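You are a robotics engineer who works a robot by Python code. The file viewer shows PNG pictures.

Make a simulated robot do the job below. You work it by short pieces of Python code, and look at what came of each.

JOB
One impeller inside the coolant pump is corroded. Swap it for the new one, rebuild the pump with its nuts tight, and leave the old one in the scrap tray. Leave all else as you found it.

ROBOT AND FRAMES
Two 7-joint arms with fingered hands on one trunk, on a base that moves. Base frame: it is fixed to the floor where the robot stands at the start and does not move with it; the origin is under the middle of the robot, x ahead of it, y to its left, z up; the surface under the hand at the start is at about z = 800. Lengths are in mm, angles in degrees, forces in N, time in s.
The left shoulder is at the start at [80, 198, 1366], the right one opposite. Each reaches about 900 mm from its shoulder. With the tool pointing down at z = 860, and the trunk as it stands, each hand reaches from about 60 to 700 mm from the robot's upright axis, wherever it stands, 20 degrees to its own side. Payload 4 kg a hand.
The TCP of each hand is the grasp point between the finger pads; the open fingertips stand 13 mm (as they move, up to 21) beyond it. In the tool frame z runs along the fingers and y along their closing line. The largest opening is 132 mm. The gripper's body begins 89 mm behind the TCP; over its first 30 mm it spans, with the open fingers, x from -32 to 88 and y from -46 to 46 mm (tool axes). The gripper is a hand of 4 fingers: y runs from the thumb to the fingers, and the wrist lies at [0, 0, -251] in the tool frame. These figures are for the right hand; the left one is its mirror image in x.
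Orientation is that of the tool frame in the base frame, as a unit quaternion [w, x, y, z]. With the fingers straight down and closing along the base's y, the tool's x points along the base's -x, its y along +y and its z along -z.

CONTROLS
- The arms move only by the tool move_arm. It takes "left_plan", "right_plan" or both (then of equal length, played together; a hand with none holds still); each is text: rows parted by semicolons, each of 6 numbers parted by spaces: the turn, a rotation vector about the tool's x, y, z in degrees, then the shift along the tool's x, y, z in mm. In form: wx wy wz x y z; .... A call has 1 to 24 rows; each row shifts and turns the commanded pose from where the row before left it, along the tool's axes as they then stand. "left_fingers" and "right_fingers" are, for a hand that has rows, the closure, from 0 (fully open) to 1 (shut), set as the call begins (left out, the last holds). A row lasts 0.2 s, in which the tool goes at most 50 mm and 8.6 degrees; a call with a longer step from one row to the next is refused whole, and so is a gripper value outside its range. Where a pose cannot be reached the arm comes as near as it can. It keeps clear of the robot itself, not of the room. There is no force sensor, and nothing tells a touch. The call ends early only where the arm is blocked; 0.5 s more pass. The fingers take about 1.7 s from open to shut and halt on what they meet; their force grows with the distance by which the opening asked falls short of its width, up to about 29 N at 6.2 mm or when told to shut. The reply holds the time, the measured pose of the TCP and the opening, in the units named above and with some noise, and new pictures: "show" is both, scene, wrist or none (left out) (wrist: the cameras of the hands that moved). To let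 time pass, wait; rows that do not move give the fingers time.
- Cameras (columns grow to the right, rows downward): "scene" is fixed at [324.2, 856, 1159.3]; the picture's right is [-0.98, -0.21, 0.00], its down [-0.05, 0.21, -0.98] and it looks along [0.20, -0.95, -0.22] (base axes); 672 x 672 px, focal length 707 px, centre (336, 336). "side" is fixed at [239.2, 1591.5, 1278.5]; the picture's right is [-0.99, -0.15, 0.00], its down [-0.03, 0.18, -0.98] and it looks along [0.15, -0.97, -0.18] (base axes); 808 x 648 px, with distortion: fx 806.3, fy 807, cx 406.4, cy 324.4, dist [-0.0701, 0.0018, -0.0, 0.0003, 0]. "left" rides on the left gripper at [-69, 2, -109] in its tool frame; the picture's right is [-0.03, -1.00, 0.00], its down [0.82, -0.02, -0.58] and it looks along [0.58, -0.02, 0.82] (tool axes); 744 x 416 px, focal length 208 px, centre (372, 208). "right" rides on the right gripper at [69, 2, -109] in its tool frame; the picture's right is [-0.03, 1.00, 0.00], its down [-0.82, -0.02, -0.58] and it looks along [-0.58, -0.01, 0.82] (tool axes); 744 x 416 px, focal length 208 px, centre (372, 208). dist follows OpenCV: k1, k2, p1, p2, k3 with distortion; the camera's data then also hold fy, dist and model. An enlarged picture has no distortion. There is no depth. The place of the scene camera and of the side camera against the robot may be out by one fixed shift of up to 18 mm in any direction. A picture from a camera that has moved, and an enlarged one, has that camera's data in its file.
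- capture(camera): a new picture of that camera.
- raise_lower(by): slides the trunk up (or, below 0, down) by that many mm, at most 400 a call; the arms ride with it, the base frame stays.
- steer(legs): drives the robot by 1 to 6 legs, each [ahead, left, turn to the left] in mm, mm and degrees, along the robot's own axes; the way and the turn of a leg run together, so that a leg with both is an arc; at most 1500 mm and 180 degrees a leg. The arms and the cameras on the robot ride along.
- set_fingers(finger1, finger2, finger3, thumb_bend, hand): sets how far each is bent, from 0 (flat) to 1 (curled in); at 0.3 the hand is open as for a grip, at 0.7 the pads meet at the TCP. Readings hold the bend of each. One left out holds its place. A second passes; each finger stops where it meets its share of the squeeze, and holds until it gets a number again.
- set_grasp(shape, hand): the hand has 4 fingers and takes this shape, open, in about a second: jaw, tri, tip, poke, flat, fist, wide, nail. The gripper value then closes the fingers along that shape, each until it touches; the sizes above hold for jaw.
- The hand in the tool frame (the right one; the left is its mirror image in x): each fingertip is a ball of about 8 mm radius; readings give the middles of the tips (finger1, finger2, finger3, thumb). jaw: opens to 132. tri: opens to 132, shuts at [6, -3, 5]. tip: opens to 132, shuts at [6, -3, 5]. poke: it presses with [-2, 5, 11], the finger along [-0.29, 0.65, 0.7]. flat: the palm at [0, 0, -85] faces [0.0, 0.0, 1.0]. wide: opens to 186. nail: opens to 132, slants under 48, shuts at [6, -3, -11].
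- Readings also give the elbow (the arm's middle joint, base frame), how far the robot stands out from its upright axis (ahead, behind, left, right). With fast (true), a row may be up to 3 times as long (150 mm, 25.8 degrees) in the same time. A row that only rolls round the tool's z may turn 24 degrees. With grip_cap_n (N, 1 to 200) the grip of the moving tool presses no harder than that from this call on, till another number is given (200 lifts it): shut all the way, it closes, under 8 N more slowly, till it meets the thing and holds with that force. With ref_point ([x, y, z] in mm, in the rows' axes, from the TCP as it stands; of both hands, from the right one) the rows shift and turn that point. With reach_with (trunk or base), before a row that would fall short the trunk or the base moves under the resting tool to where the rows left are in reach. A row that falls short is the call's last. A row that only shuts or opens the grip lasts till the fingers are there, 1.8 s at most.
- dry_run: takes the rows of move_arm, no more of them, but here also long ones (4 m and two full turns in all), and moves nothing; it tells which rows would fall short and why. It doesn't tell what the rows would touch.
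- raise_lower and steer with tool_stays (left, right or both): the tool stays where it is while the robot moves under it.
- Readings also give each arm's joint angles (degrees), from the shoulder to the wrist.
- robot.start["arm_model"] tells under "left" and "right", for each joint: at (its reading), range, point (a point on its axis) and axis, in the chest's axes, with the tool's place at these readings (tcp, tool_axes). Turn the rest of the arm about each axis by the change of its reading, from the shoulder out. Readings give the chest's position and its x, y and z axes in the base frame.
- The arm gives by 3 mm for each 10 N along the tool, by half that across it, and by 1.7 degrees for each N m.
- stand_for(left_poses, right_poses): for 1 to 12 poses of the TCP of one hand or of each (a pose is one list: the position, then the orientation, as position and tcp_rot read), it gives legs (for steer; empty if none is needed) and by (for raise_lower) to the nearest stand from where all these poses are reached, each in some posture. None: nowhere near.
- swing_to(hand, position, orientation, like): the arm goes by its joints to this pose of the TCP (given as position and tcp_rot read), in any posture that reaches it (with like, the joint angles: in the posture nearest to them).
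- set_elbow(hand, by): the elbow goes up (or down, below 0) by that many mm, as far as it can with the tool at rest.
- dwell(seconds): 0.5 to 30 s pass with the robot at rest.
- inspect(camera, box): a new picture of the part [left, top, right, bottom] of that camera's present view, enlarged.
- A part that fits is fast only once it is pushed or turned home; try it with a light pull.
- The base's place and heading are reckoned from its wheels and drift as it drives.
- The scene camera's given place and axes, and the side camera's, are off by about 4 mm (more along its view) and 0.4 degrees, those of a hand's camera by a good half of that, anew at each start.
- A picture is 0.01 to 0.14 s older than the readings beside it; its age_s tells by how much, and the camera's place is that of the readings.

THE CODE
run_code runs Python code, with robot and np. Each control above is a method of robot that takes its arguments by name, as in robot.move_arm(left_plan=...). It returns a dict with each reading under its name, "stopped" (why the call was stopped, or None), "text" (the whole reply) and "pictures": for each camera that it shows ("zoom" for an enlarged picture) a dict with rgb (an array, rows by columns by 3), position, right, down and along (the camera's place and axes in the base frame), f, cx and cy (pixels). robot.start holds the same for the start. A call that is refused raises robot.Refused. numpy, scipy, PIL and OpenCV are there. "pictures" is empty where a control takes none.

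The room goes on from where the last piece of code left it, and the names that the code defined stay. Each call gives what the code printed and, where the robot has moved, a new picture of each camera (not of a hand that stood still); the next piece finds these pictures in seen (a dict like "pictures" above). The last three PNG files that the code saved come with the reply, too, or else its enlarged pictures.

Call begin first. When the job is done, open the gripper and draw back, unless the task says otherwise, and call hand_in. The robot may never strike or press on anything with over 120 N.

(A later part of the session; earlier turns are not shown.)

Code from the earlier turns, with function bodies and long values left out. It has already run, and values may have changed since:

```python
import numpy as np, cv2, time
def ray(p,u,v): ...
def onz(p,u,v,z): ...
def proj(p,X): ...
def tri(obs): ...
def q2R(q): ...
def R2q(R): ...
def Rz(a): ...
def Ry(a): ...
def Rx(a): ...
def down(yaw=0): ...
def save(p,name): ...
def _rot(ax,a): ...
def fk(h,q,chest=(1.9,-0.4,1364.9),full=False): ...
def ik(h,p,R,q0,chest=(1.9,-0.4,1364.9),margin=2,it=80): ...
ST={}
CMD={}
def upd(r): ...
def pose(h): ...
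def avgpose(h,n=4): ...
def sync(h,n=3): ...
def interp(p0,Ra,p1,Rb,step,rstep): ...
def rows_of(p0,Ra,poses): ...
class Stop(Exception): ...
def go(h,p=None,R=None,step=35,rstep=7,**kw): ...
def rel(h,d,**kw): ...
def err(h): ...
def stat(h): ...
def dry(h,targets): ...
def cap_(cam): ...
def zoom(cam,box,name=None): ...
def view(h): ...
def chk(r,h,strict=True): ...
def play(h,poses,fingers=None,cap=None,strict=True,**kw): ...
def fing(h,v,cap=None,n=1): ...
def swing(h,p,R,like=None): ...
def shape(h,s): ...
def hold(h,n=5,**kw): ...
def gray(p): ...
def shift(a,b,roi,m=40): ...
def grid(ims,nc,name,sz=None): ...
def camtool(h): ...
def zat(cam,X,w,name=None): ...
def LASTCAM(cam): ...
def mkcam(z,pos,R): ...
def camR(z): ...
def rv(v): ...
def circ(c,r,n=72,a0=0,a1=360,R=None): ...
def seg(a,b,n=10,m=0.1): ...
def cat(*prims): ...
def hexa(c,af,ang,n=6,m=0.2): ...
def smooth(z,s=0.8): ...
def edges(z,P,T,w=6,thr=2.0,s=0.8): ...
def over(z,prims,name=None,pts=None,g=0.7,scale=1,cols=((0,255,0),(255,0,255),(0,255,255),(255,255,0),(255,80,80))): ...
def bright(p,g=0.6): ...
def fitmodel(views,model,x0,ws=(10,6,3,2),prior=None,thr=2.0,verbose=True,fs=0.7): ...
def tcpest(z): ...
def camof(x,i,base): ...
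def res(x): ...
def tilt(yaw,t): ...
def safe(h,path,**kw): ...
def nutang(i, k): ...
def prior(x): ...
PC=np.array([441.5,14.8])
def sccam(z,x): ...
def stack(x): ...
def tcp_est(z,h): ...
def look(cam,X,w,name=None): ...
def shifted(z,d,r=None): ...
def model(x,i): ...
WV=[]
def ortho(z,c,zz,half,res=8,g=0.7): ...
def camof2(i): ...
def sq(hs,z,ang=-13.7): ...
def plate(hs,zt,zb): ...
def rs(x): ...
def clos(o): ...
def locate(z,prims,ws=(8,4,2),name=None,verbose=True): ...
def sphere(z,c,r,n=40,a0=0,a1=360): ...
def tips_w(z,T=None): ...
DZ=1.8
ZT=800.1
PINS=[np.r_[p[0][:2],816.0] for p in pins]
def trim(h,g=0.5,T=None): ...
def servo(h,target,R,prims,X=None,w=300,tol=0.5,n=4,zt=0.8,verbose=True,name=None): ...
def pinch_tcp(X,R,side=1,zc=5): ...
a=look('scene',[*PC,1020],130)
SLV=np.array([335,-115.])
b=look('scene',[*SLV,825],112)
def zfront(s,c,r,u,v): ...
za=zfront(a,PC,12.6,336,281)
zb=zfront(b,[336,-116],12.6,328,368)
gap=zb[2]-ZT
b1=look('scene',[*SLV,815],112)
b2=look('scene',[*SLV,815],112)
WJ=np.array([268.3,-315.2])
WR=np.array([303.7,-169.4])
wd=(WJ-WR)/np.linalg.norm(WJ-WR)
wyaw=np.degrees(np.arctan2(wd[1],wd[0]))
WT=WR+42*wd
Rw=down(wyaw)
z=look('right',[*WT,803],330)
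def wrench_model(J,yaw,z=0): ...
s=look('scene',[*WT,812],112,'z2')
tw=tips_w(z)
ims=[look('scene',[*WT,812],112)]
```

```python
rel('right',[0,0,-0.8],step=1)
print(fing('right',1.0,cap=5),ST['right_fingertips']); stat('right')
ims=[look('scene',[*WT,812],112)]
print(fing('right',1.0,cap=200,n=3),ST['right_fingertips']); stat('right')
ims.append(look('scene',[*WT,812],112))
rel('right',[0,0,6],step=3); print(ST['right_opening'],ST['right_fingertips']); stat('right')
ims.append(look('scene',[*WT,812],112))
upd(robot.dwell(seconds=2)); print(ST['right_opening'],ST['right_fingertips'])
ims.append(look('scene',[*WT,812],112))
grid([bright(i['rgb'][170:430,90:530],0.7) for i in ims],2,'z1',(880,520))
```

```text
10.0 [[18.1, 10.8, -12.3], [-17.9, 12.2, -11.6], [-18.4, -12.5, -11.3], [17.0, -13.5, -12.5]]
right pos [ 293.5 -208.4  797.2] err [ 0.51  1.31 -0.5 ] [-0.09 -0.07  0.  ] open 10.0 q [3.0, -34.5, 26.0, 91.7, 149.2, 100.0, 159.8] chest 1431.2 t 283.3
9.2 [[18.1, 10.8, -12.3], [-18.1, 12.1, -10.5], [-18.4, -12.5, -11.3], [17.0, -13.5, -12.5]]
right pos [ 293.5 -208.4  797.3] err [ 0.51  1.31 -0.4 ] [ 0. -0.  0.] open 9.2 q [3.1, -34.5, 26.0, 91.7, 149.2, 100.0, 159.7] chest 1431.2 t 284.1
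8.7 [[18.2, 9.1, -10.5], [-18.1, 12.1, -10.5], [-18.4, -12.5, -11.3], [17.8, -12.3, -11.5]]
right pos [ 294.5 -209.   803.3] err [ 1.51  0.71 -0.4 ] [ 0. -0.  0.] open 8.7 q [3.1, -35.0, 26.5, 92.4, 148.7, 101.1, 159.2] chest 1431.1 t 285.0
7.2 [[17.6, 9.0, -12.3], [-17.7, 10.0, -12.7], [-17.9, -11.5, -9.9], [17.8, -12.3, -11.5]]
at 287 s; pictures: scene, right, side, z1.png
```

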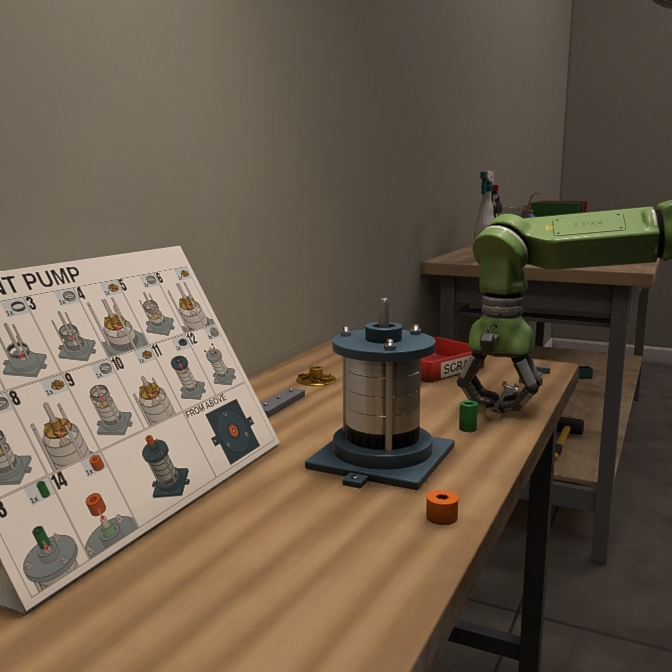

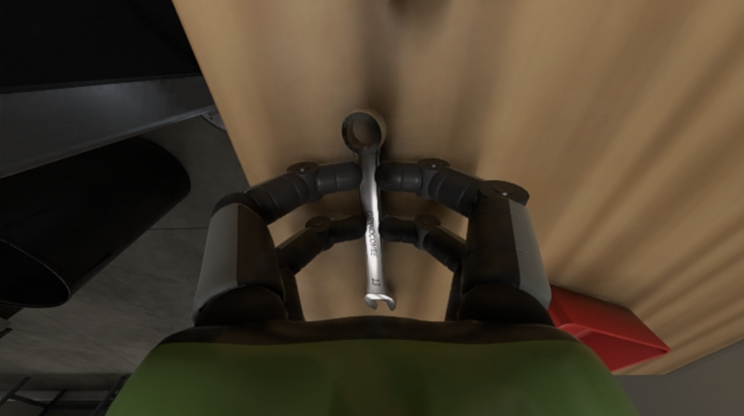

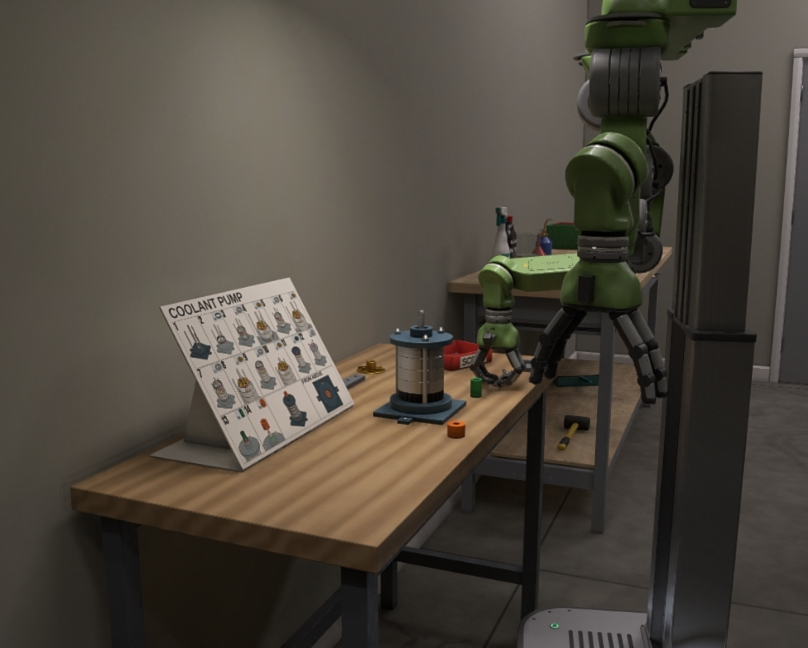

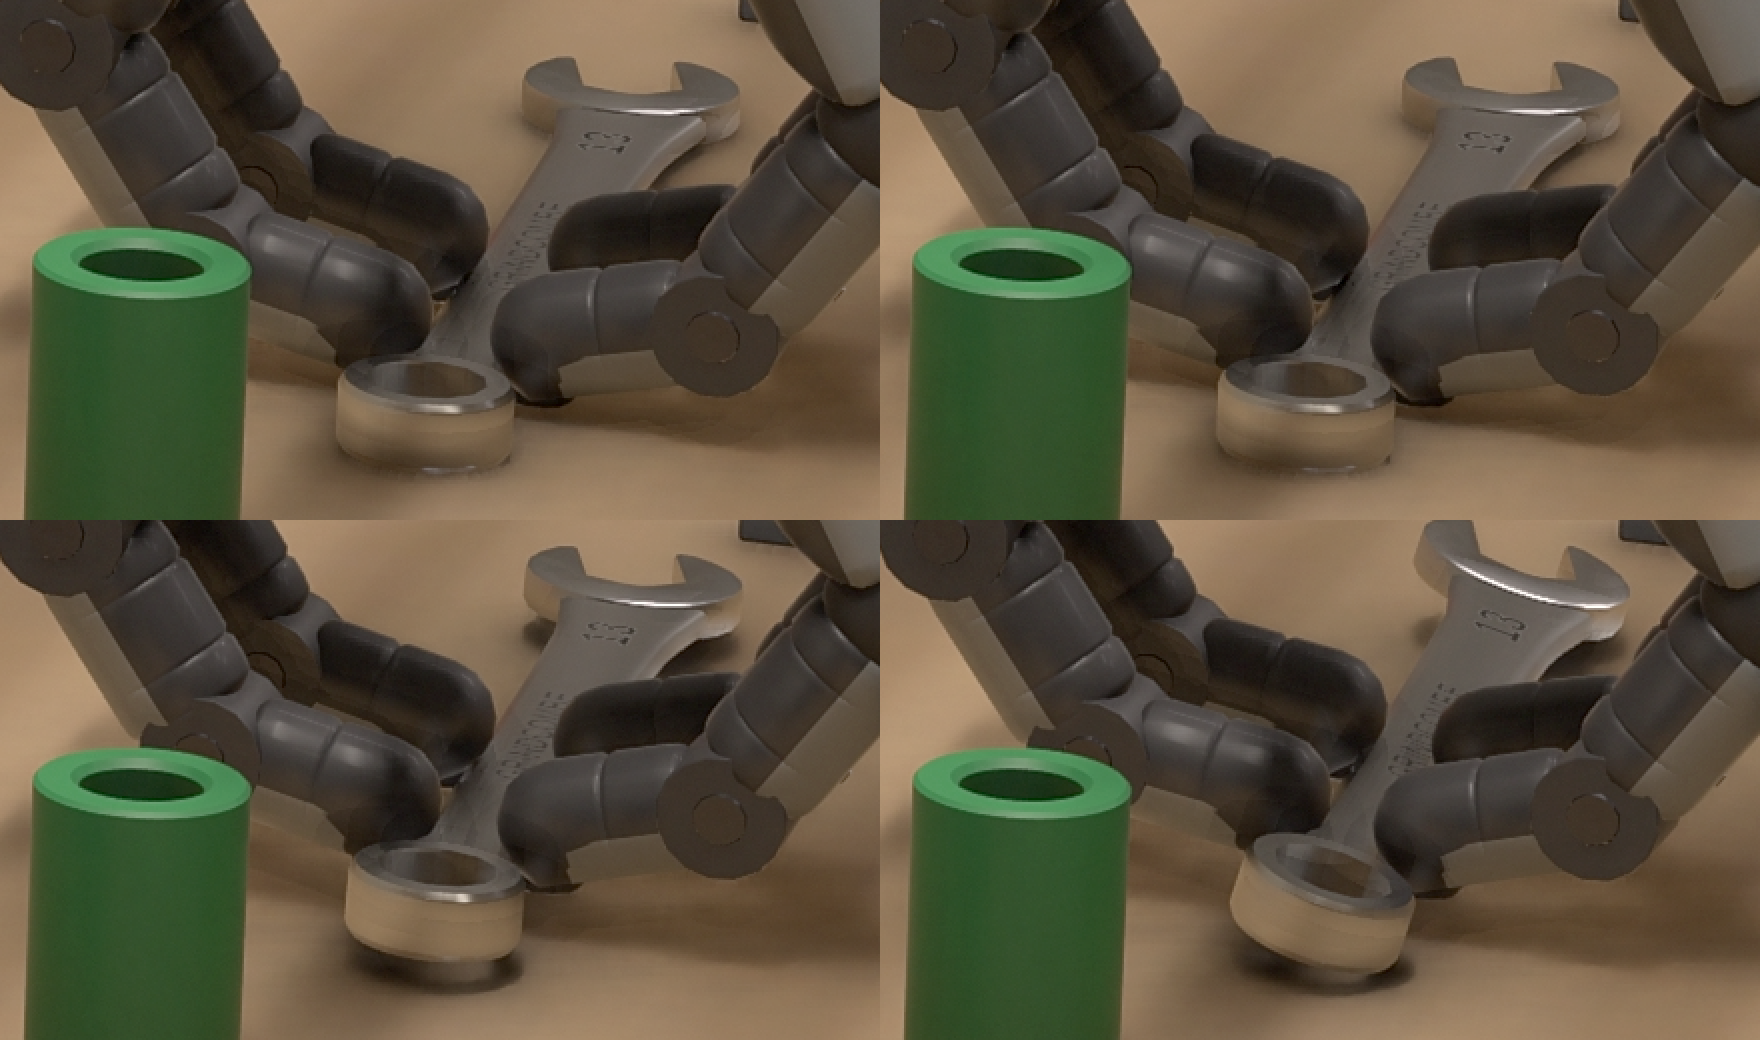

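```python
rel('right',[0,0,-4],step=2,fingers=1.0,cap=3)
rel('right',[0,0,-1],step=1,fingers=clos(24))
hold('right',3); rel('right',[0,0,15],step=5); hold('right',2); stat('right')
z=look('right',[*WT,803],420)
over(z,[wrench_model([*WJ,805.7],wyaw)],'z1',scale=2)
s=look('scene',[*WT,812],112,'z2')
```

```text
right pos [ 294.8 -209.4  811.6] err [ 1.81  0.31 -2.1 ] [-0.09 -0.07  0.  ] open 23.3 q [3.3, -35.8, 27.6, 93.7, 147.7, 103.2, 158.0] chest 1431.2 t 290.9
at 291 s; pictures: scene, right, side, z1.png, z2.png
```

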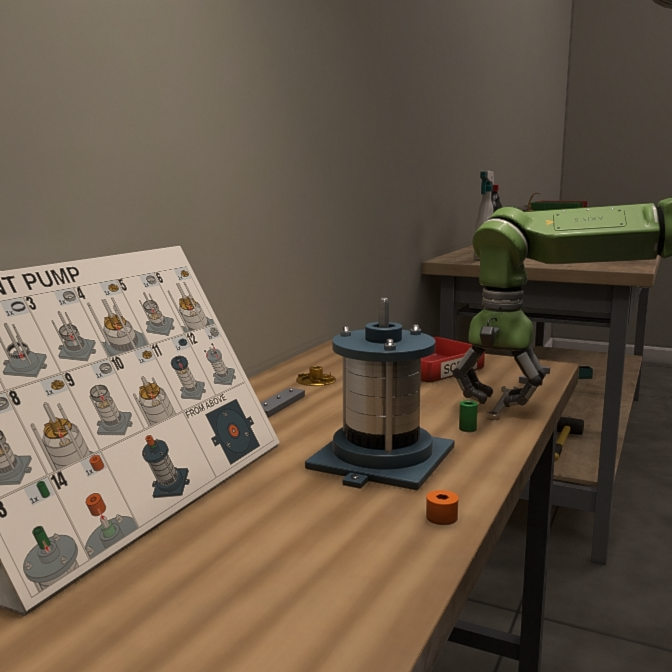

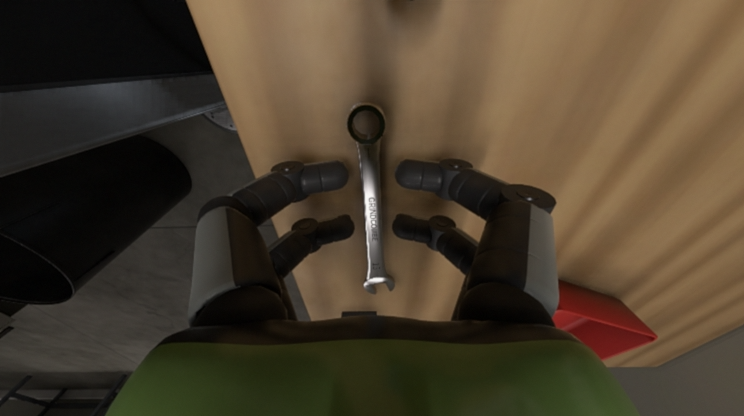

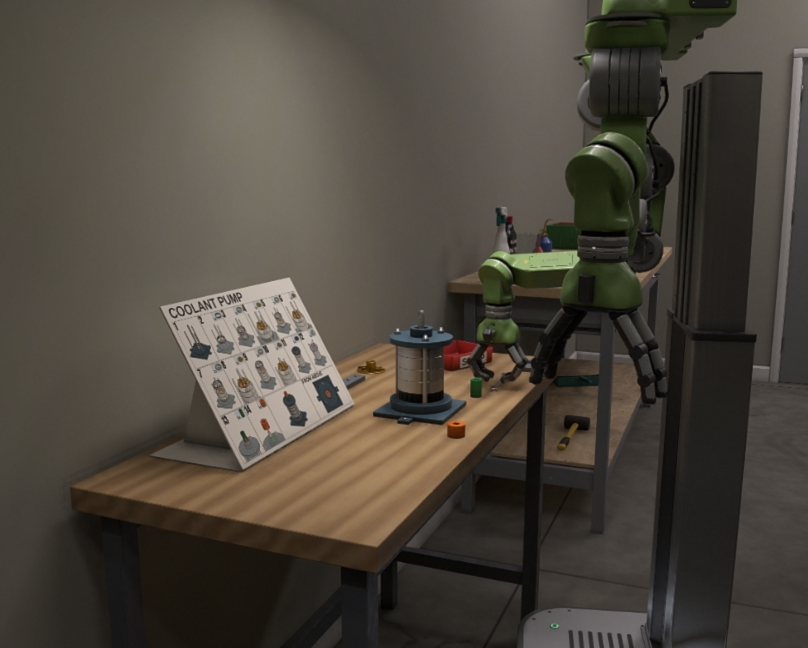

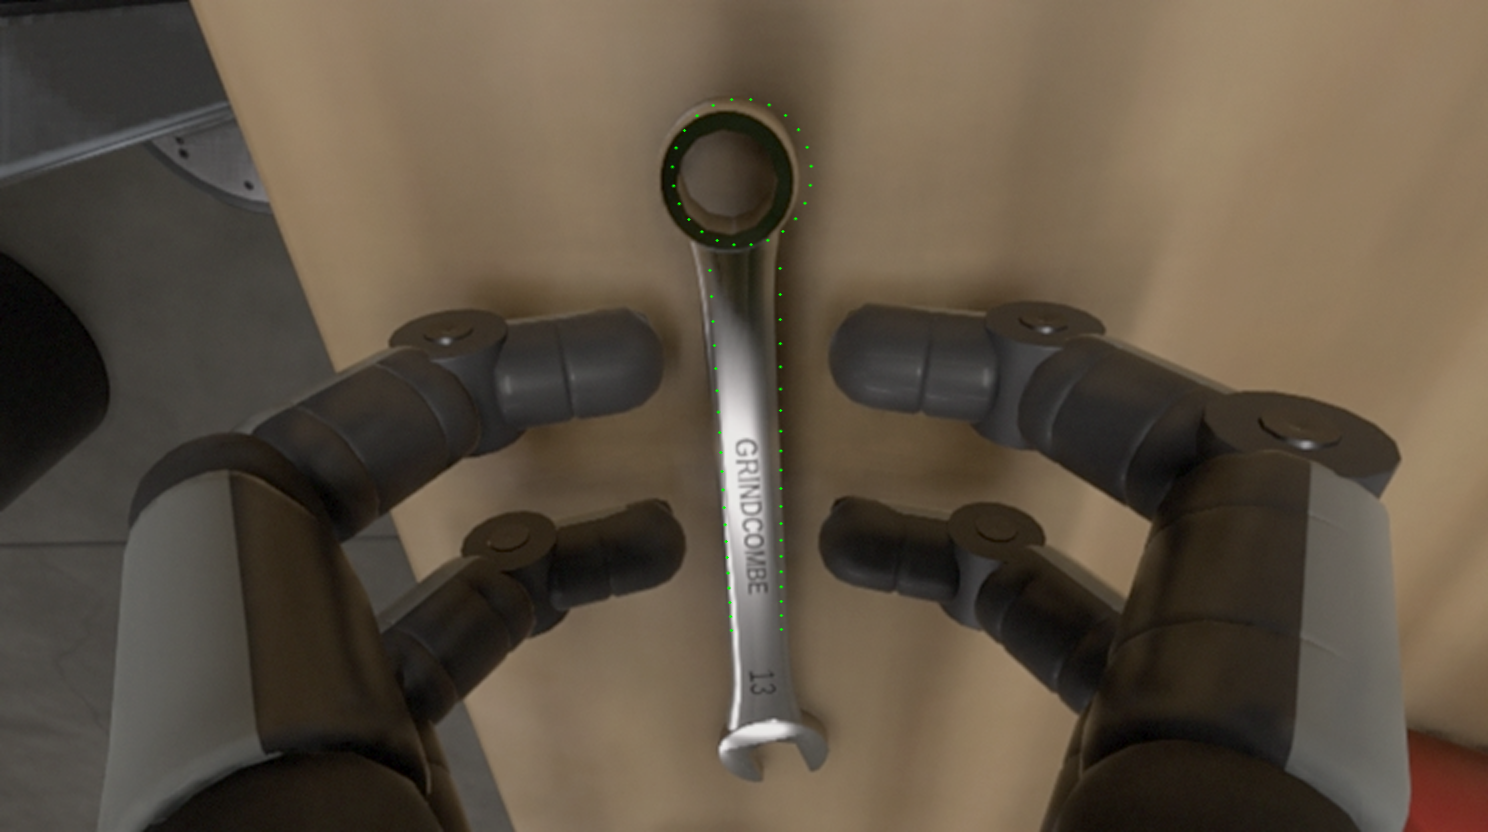

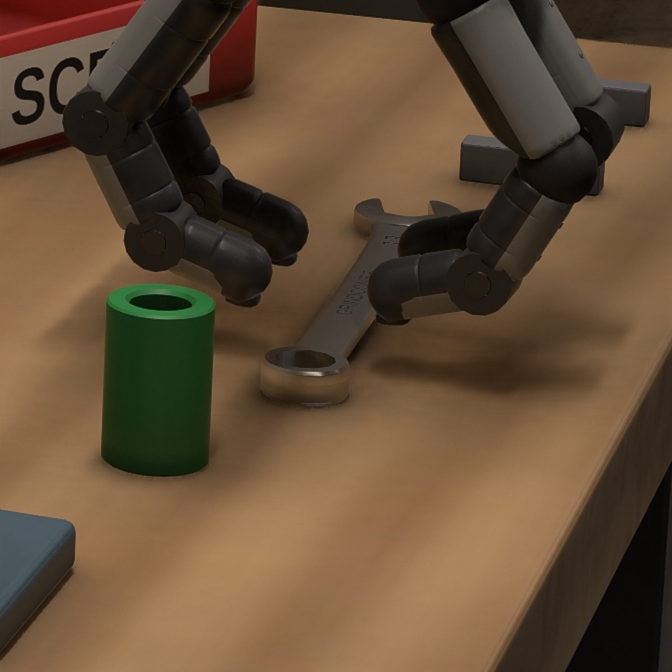

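```python
def wrench_local(parts='rsh'):
    pr=[]
    if 'r' in parts: pr+= [circ([-150,0,4],10.2,24,-140,140+0,R=Rz(180)),circ([-150,0,4],7.4,24)]
    if 's' in parts:
        for s_ in(1,-1): pr.append(seg([-128,5.8*s_,0.5],[-55,6.0*s_,0.5],14,0))
    if 'h' in parts:
        Rj=Rz(15); q=[]
        for s_ in(1,-1):
            q.append(seg([-4.7,6.75*s_,3],[9.3,6.75*s_,3],6,0.1)); q.append(seg([-4.7,6.75*s_,3],[-7.5,0,3],3,0.2))
        q.append(circ([-2,0,2.5],14.4,30,42,318))
        P,T=cat(*q); pr.append((P@Rj.T,T@Rj.T))
    return cat(*pr)
WL=wrench_local()
def wposed(J,Rr,L=None):
    P,T=L or WL; return P@Rr.T+J, T@Rr.T
def fit_wrench_flat(z,J,yaw,zc,name=None,ws=(12,6,3,2)):
    def model(x,i): return (z,*wposed(np.array([x[0],x[1],zc]),Rz(x[2])))
    x=fitmodel([z],model,[J[0],J[1],yaw],ws=ws)
    if name: over(z,[model(x,0)[1:]],name,scale=2)
    return x
xw=fit_wrench_flat(z,WJ+[1.5,0],wyaw+1.3,803.7,'z1'); print(xw)
def upz(v):
    o=dict(v); o['position']=v['position']+[0,0,DZ]; return o
w3=upz(WV[3]); print(fit_wrench_flat(w3,WJ,wyaw,803.7,'z2',ws=(8,4,2)))
u=np.array([np.cos(np.radians(-13.7)),np.sin(np.radians(-13.7))]); M=(PINS[0][:2]+PINS[1][:2])/2
TB=M-84*u+39*u; print(TB)
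print(dry('right',[([*WT,860],Rw),([*TB,860],down(-13.7)),([*TB,806],down(-13.7))]))
```

```text
fit n 70 of 124 med 0.42 inl 0.86
[ 271.33 -317.03 -101.47]
fit n 27 of 124 med 0.36 inl 0.85
[ 268.11 -315.25 -103.65]
[ 586.12 -174.24]
every row is in reach
right fingertips at the last pose, as now bent (base frame): [[574.0, -149.0, 816.0], [609.0, -157.0, 816.0], [600.0, -196.0, 816.0], [564.0, -188.0, 816.0]]
at 291 s; pictures: scene, side, z1.png, z2.png
```

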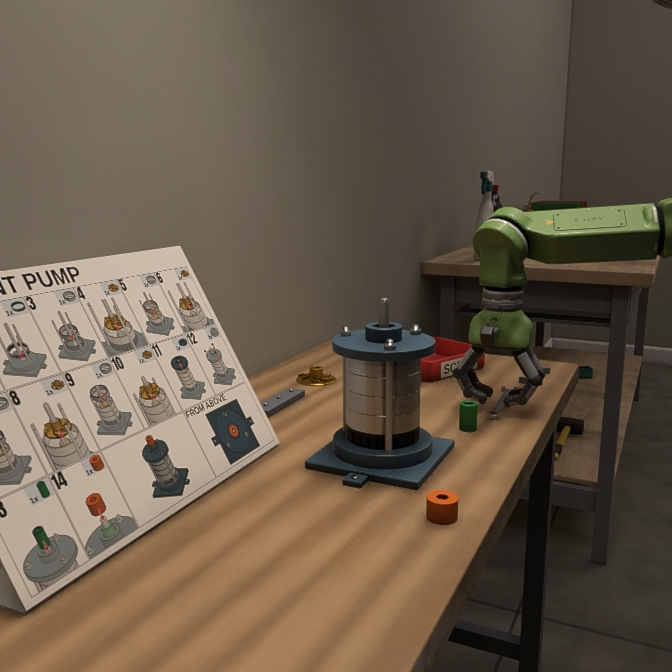

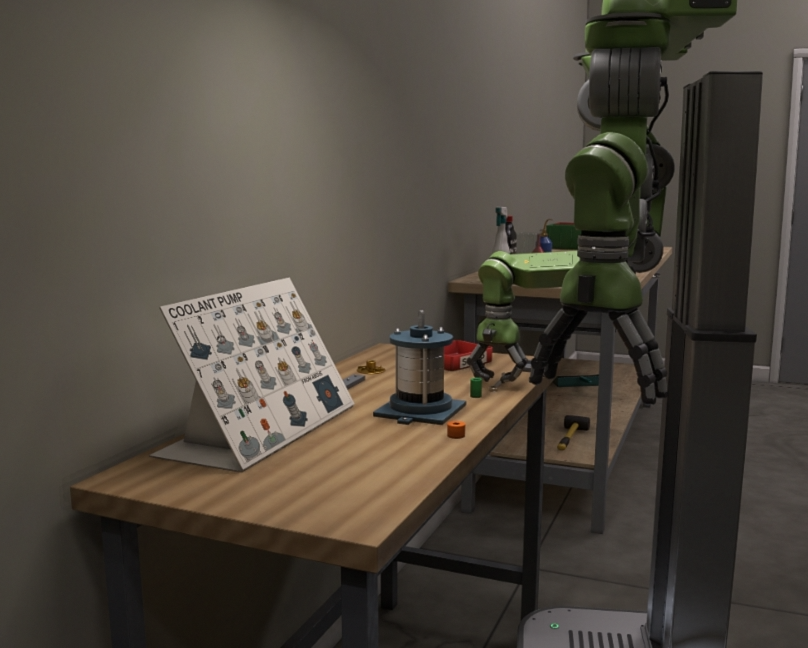

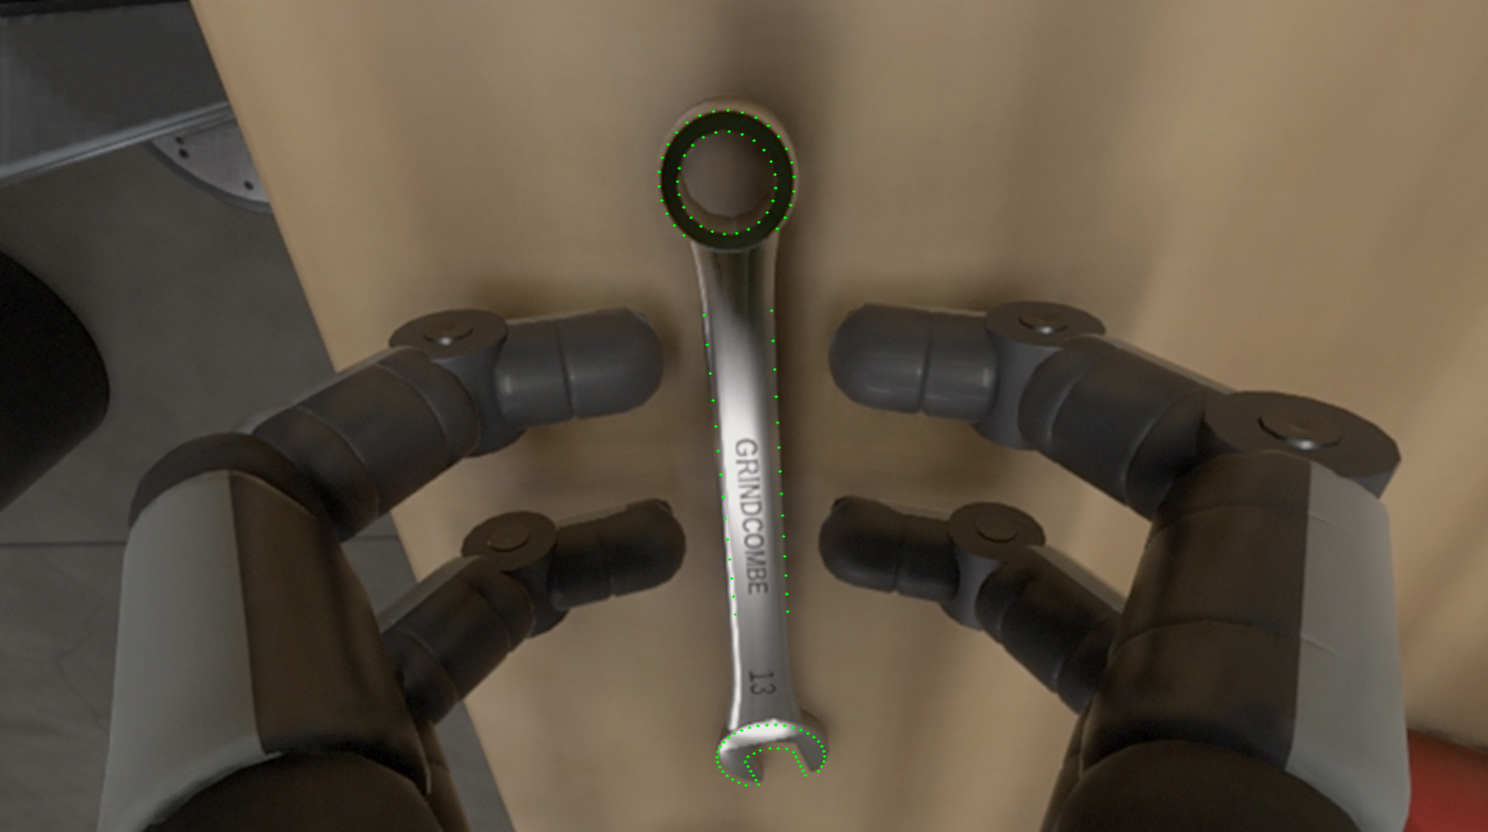

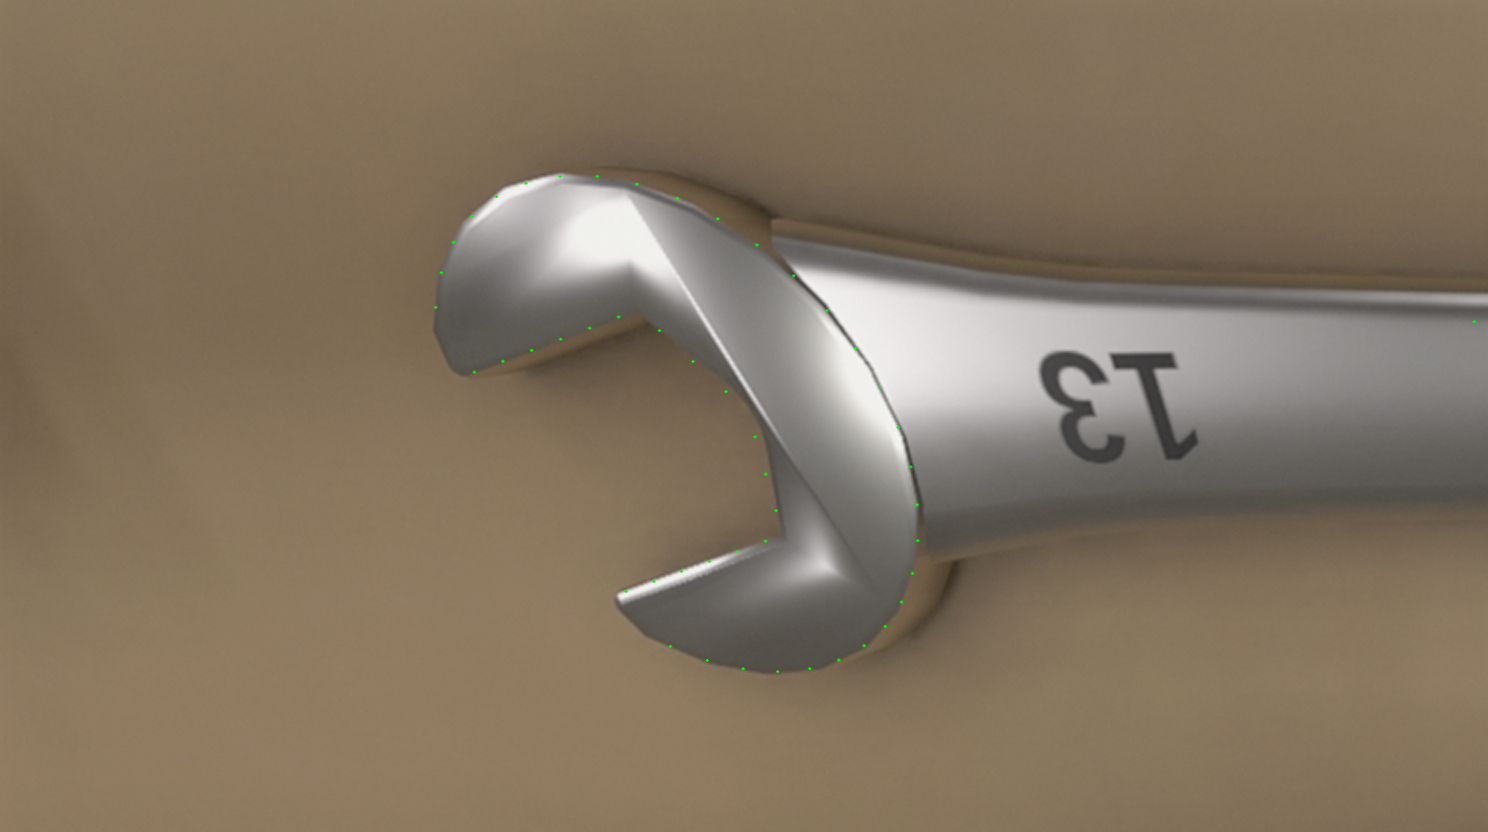

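```python
CMD['right']=(CMD['right'][0]+[1.0,0.4,-0.5],CMD['right'][1])
def dirv(a): return np.array([np.cos(np.radians(a)),np.sin(np.radians(a))])
WT2=xw[:2]-111*dirv(xw[2]); Rw2=down(xw[2]); print(WT2)
go('right',[*WT2,803],Rw2,step=3); go('right',[*WT2,797.3],step=1.5); stat('right')
print(fing('right',1.0,cap=5),ST['right_fingertips'])
rel('right',[0,0,8],step=4); print(ST['right_opening'],ST['right_fingertips']); stat('right')
s=look('scene',[*WT,812],112)
upd(robot.dwell(seconds=1.0)); print(ST['right_opening'],ST['right_fingertips'])
s2=look('scene',[*WT,812],112)
grid([bright(i['rgb'][170:430,90:530],0.7) for i in (s,s2)],2,'z1',(880,520))
```

```text
[ 293.4  -208.25]
right pos [ 293.4 -208.   797.1] err [ 0.    0.25 -0.2 ] [0.1  0.23 0.02] open 23.3 q [2.9, -34.5, 25.9, 91.7, 149.1, 100.3, 157.6] chest 1431.2 t 293.1
9.4 [[18.6, 10.7, -11.2], [-17.3, 12.0, -11.3], [-18.2, -12.1, -11.3], [19.1, -11.6, -11.9]]
8.5 [[18.5, 11.0, -10.9], [-17.3, 12.0, -11.3], [-18.4, -11.9, -9.7], [18.9, -13.3, -10.5]]
right pos [ 294.1 -206.9  804.3] err [ 0.7   1.35 -1.  ] [0.1  0.23 0.02] open 8.5 q [3.1, -35.2, 26.7, 92.7, 148.5, 101.7, 156.8] chest 1431.1 t 295.2
8.5 [[18.5, 11.0, -10.9], [-17.3, 12.0, -11.3], [-18.4, -11.9, -9.7], [18.9, -13.3, -10.5]]
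at 296 s; pictures: scene, right, side, z1.png
```

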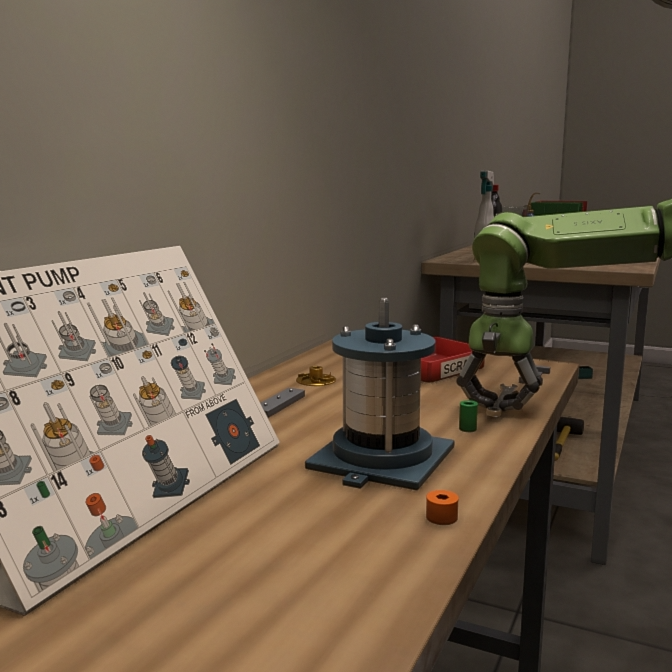

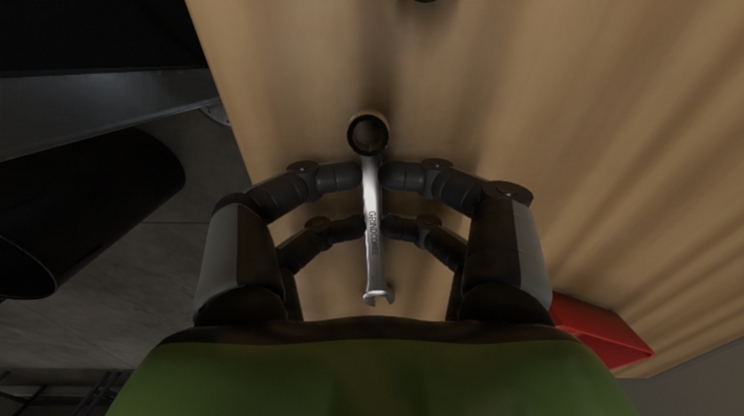

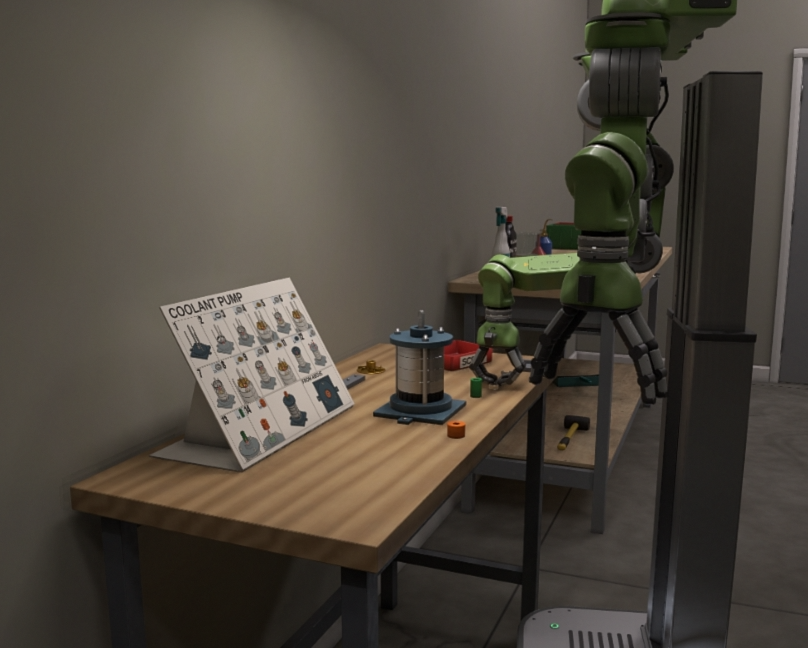

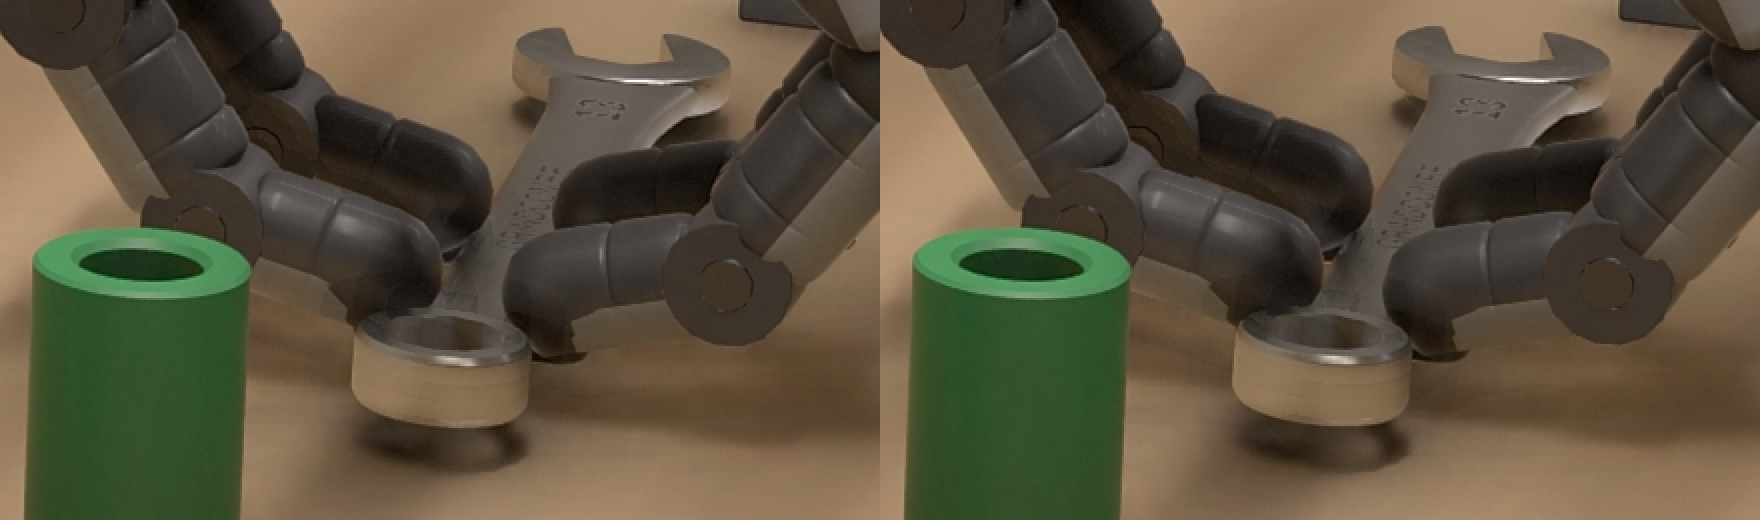

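```python
Rb=down(-13.7)
P1=interp(*CMD['right'],np.array([310,-208,850.]),Rw2,12,7)
P2=interp(*P1[-1],np.array([*TB,850.]),Rb,25,7.5)
P3=interp(*P2[-1],np.array([*TB,820.]),Rb,10,7.5)
play('right',P1+P2+P3); print(ST['right_opening'],ST['right_fingertips']); stat('right')
z=look('right',[*M,812],380,'z1')
s=look('scene',[610,-180,820],112,'z2')
```

```text
7.7 [[18.5, 11.0, -10.9], [-17.3, 12.0, -11.3], [-18.4, -11.9, -9.7], [18.9, -13.3, -10.5]]
right pos [ 585.8 -173.5  820.8] err [-0.32  0.74  0.8 ] [-0.21  0.14  0.03] open 7.7 q [-2.7, 28.6, 12.4, 35.3, 152.9, 91.0, 79.5] chest 1431.0 t 300.6
at 301 s; pictures: scene, right, side, z1.png, z2.png
```

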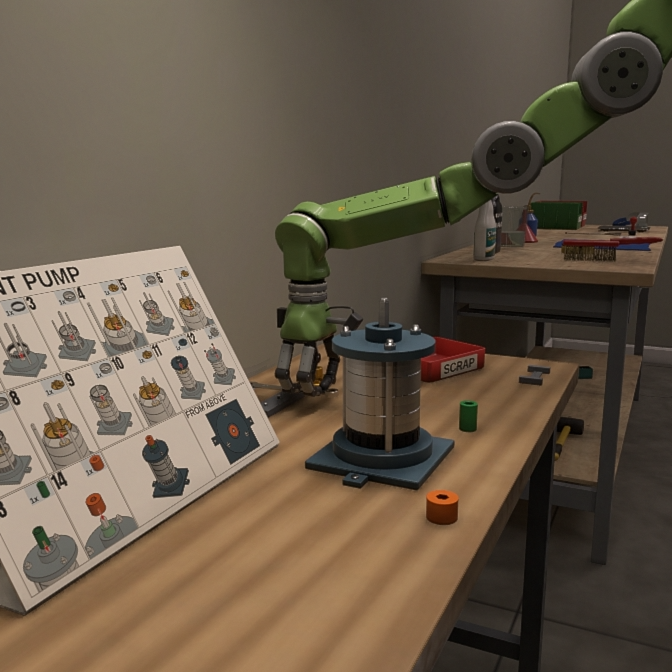

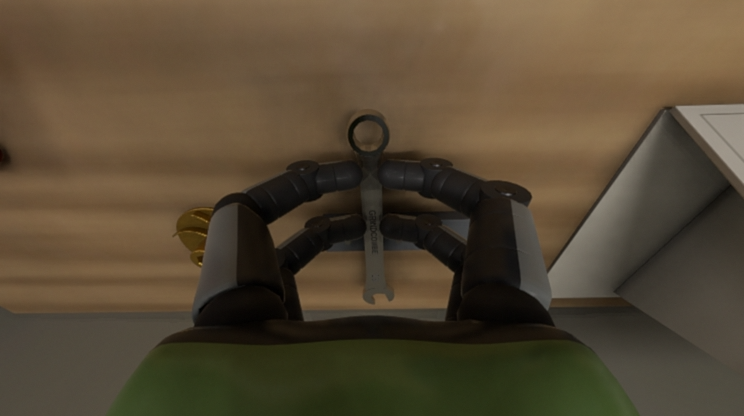

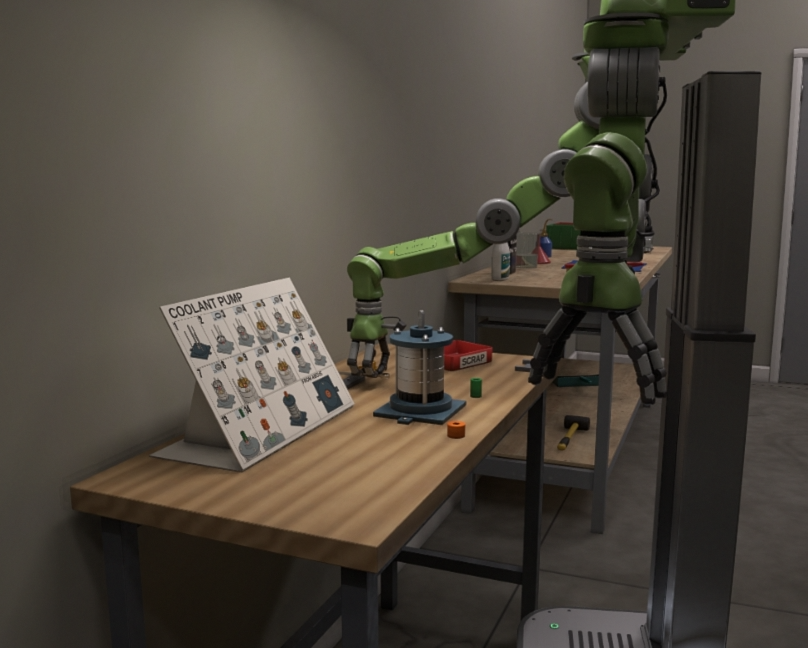

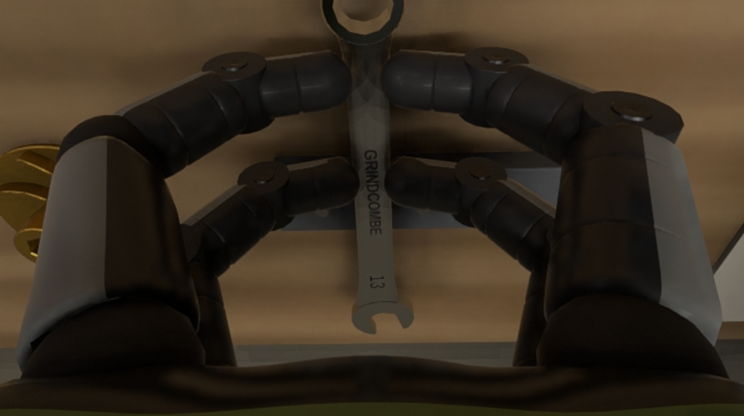

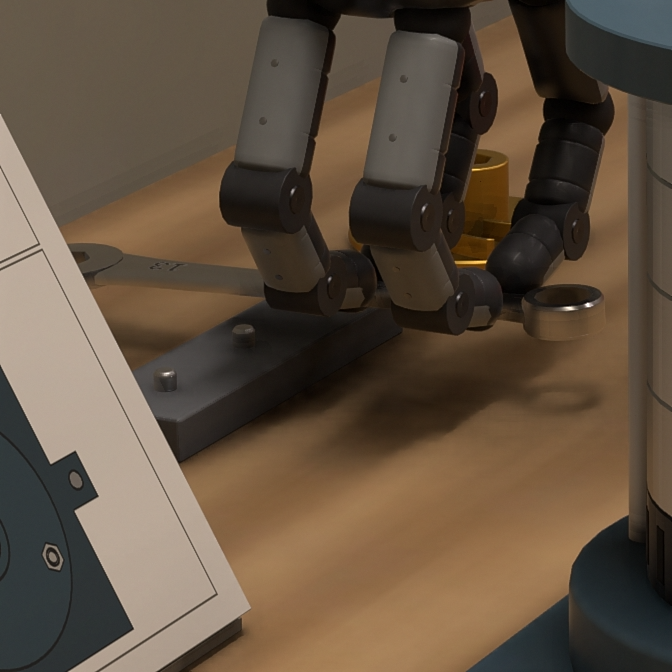

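```python
go('right',[*TB,808],step=2.5); stat('right'); print(ST['right_opening'],ST['right_fingertips'])
s=look('scene',[610,-180,820],112)
fing('right',clos(26)); hold('right',3); print(ST['right_opening'],ST['right_fingertips'])
s2=look('scene',[610,-180,820],112)
rel('right',[0,0,30],step=5); hold('right',2)
s3=look('scene',[610,-180,820],112)
grid([bright(i['rgb'][200:480,30:660],0.7) for i in (s,s2,s3)],1,'z1',(1260,560))
```

```text
right pos [ 586.5 -173.3  808.6] err [0.38 0.94 0.6 ] [-0.25 -0.2  -0.08] open 7.9 q [-2.7, 31.7, 8.8, 32.5, 154.5, 86.7, 81.3] chest 1430.1 t 301.9
7.9 [[18.5, 10.3, -9.8], [-17.8, 11.5, -12.6], [-17.1, -11.8, -11.5], [18.9, -13.3, -10.5]]
26.2 [[18.0, 21.1, -10.9], [-17.9, 21.0, -10.9], [-17.4, -21.1, -11.5], [19.6, -21.2, -9.2]]
at 307 s; pictures: scene, right, side, z1.png
```

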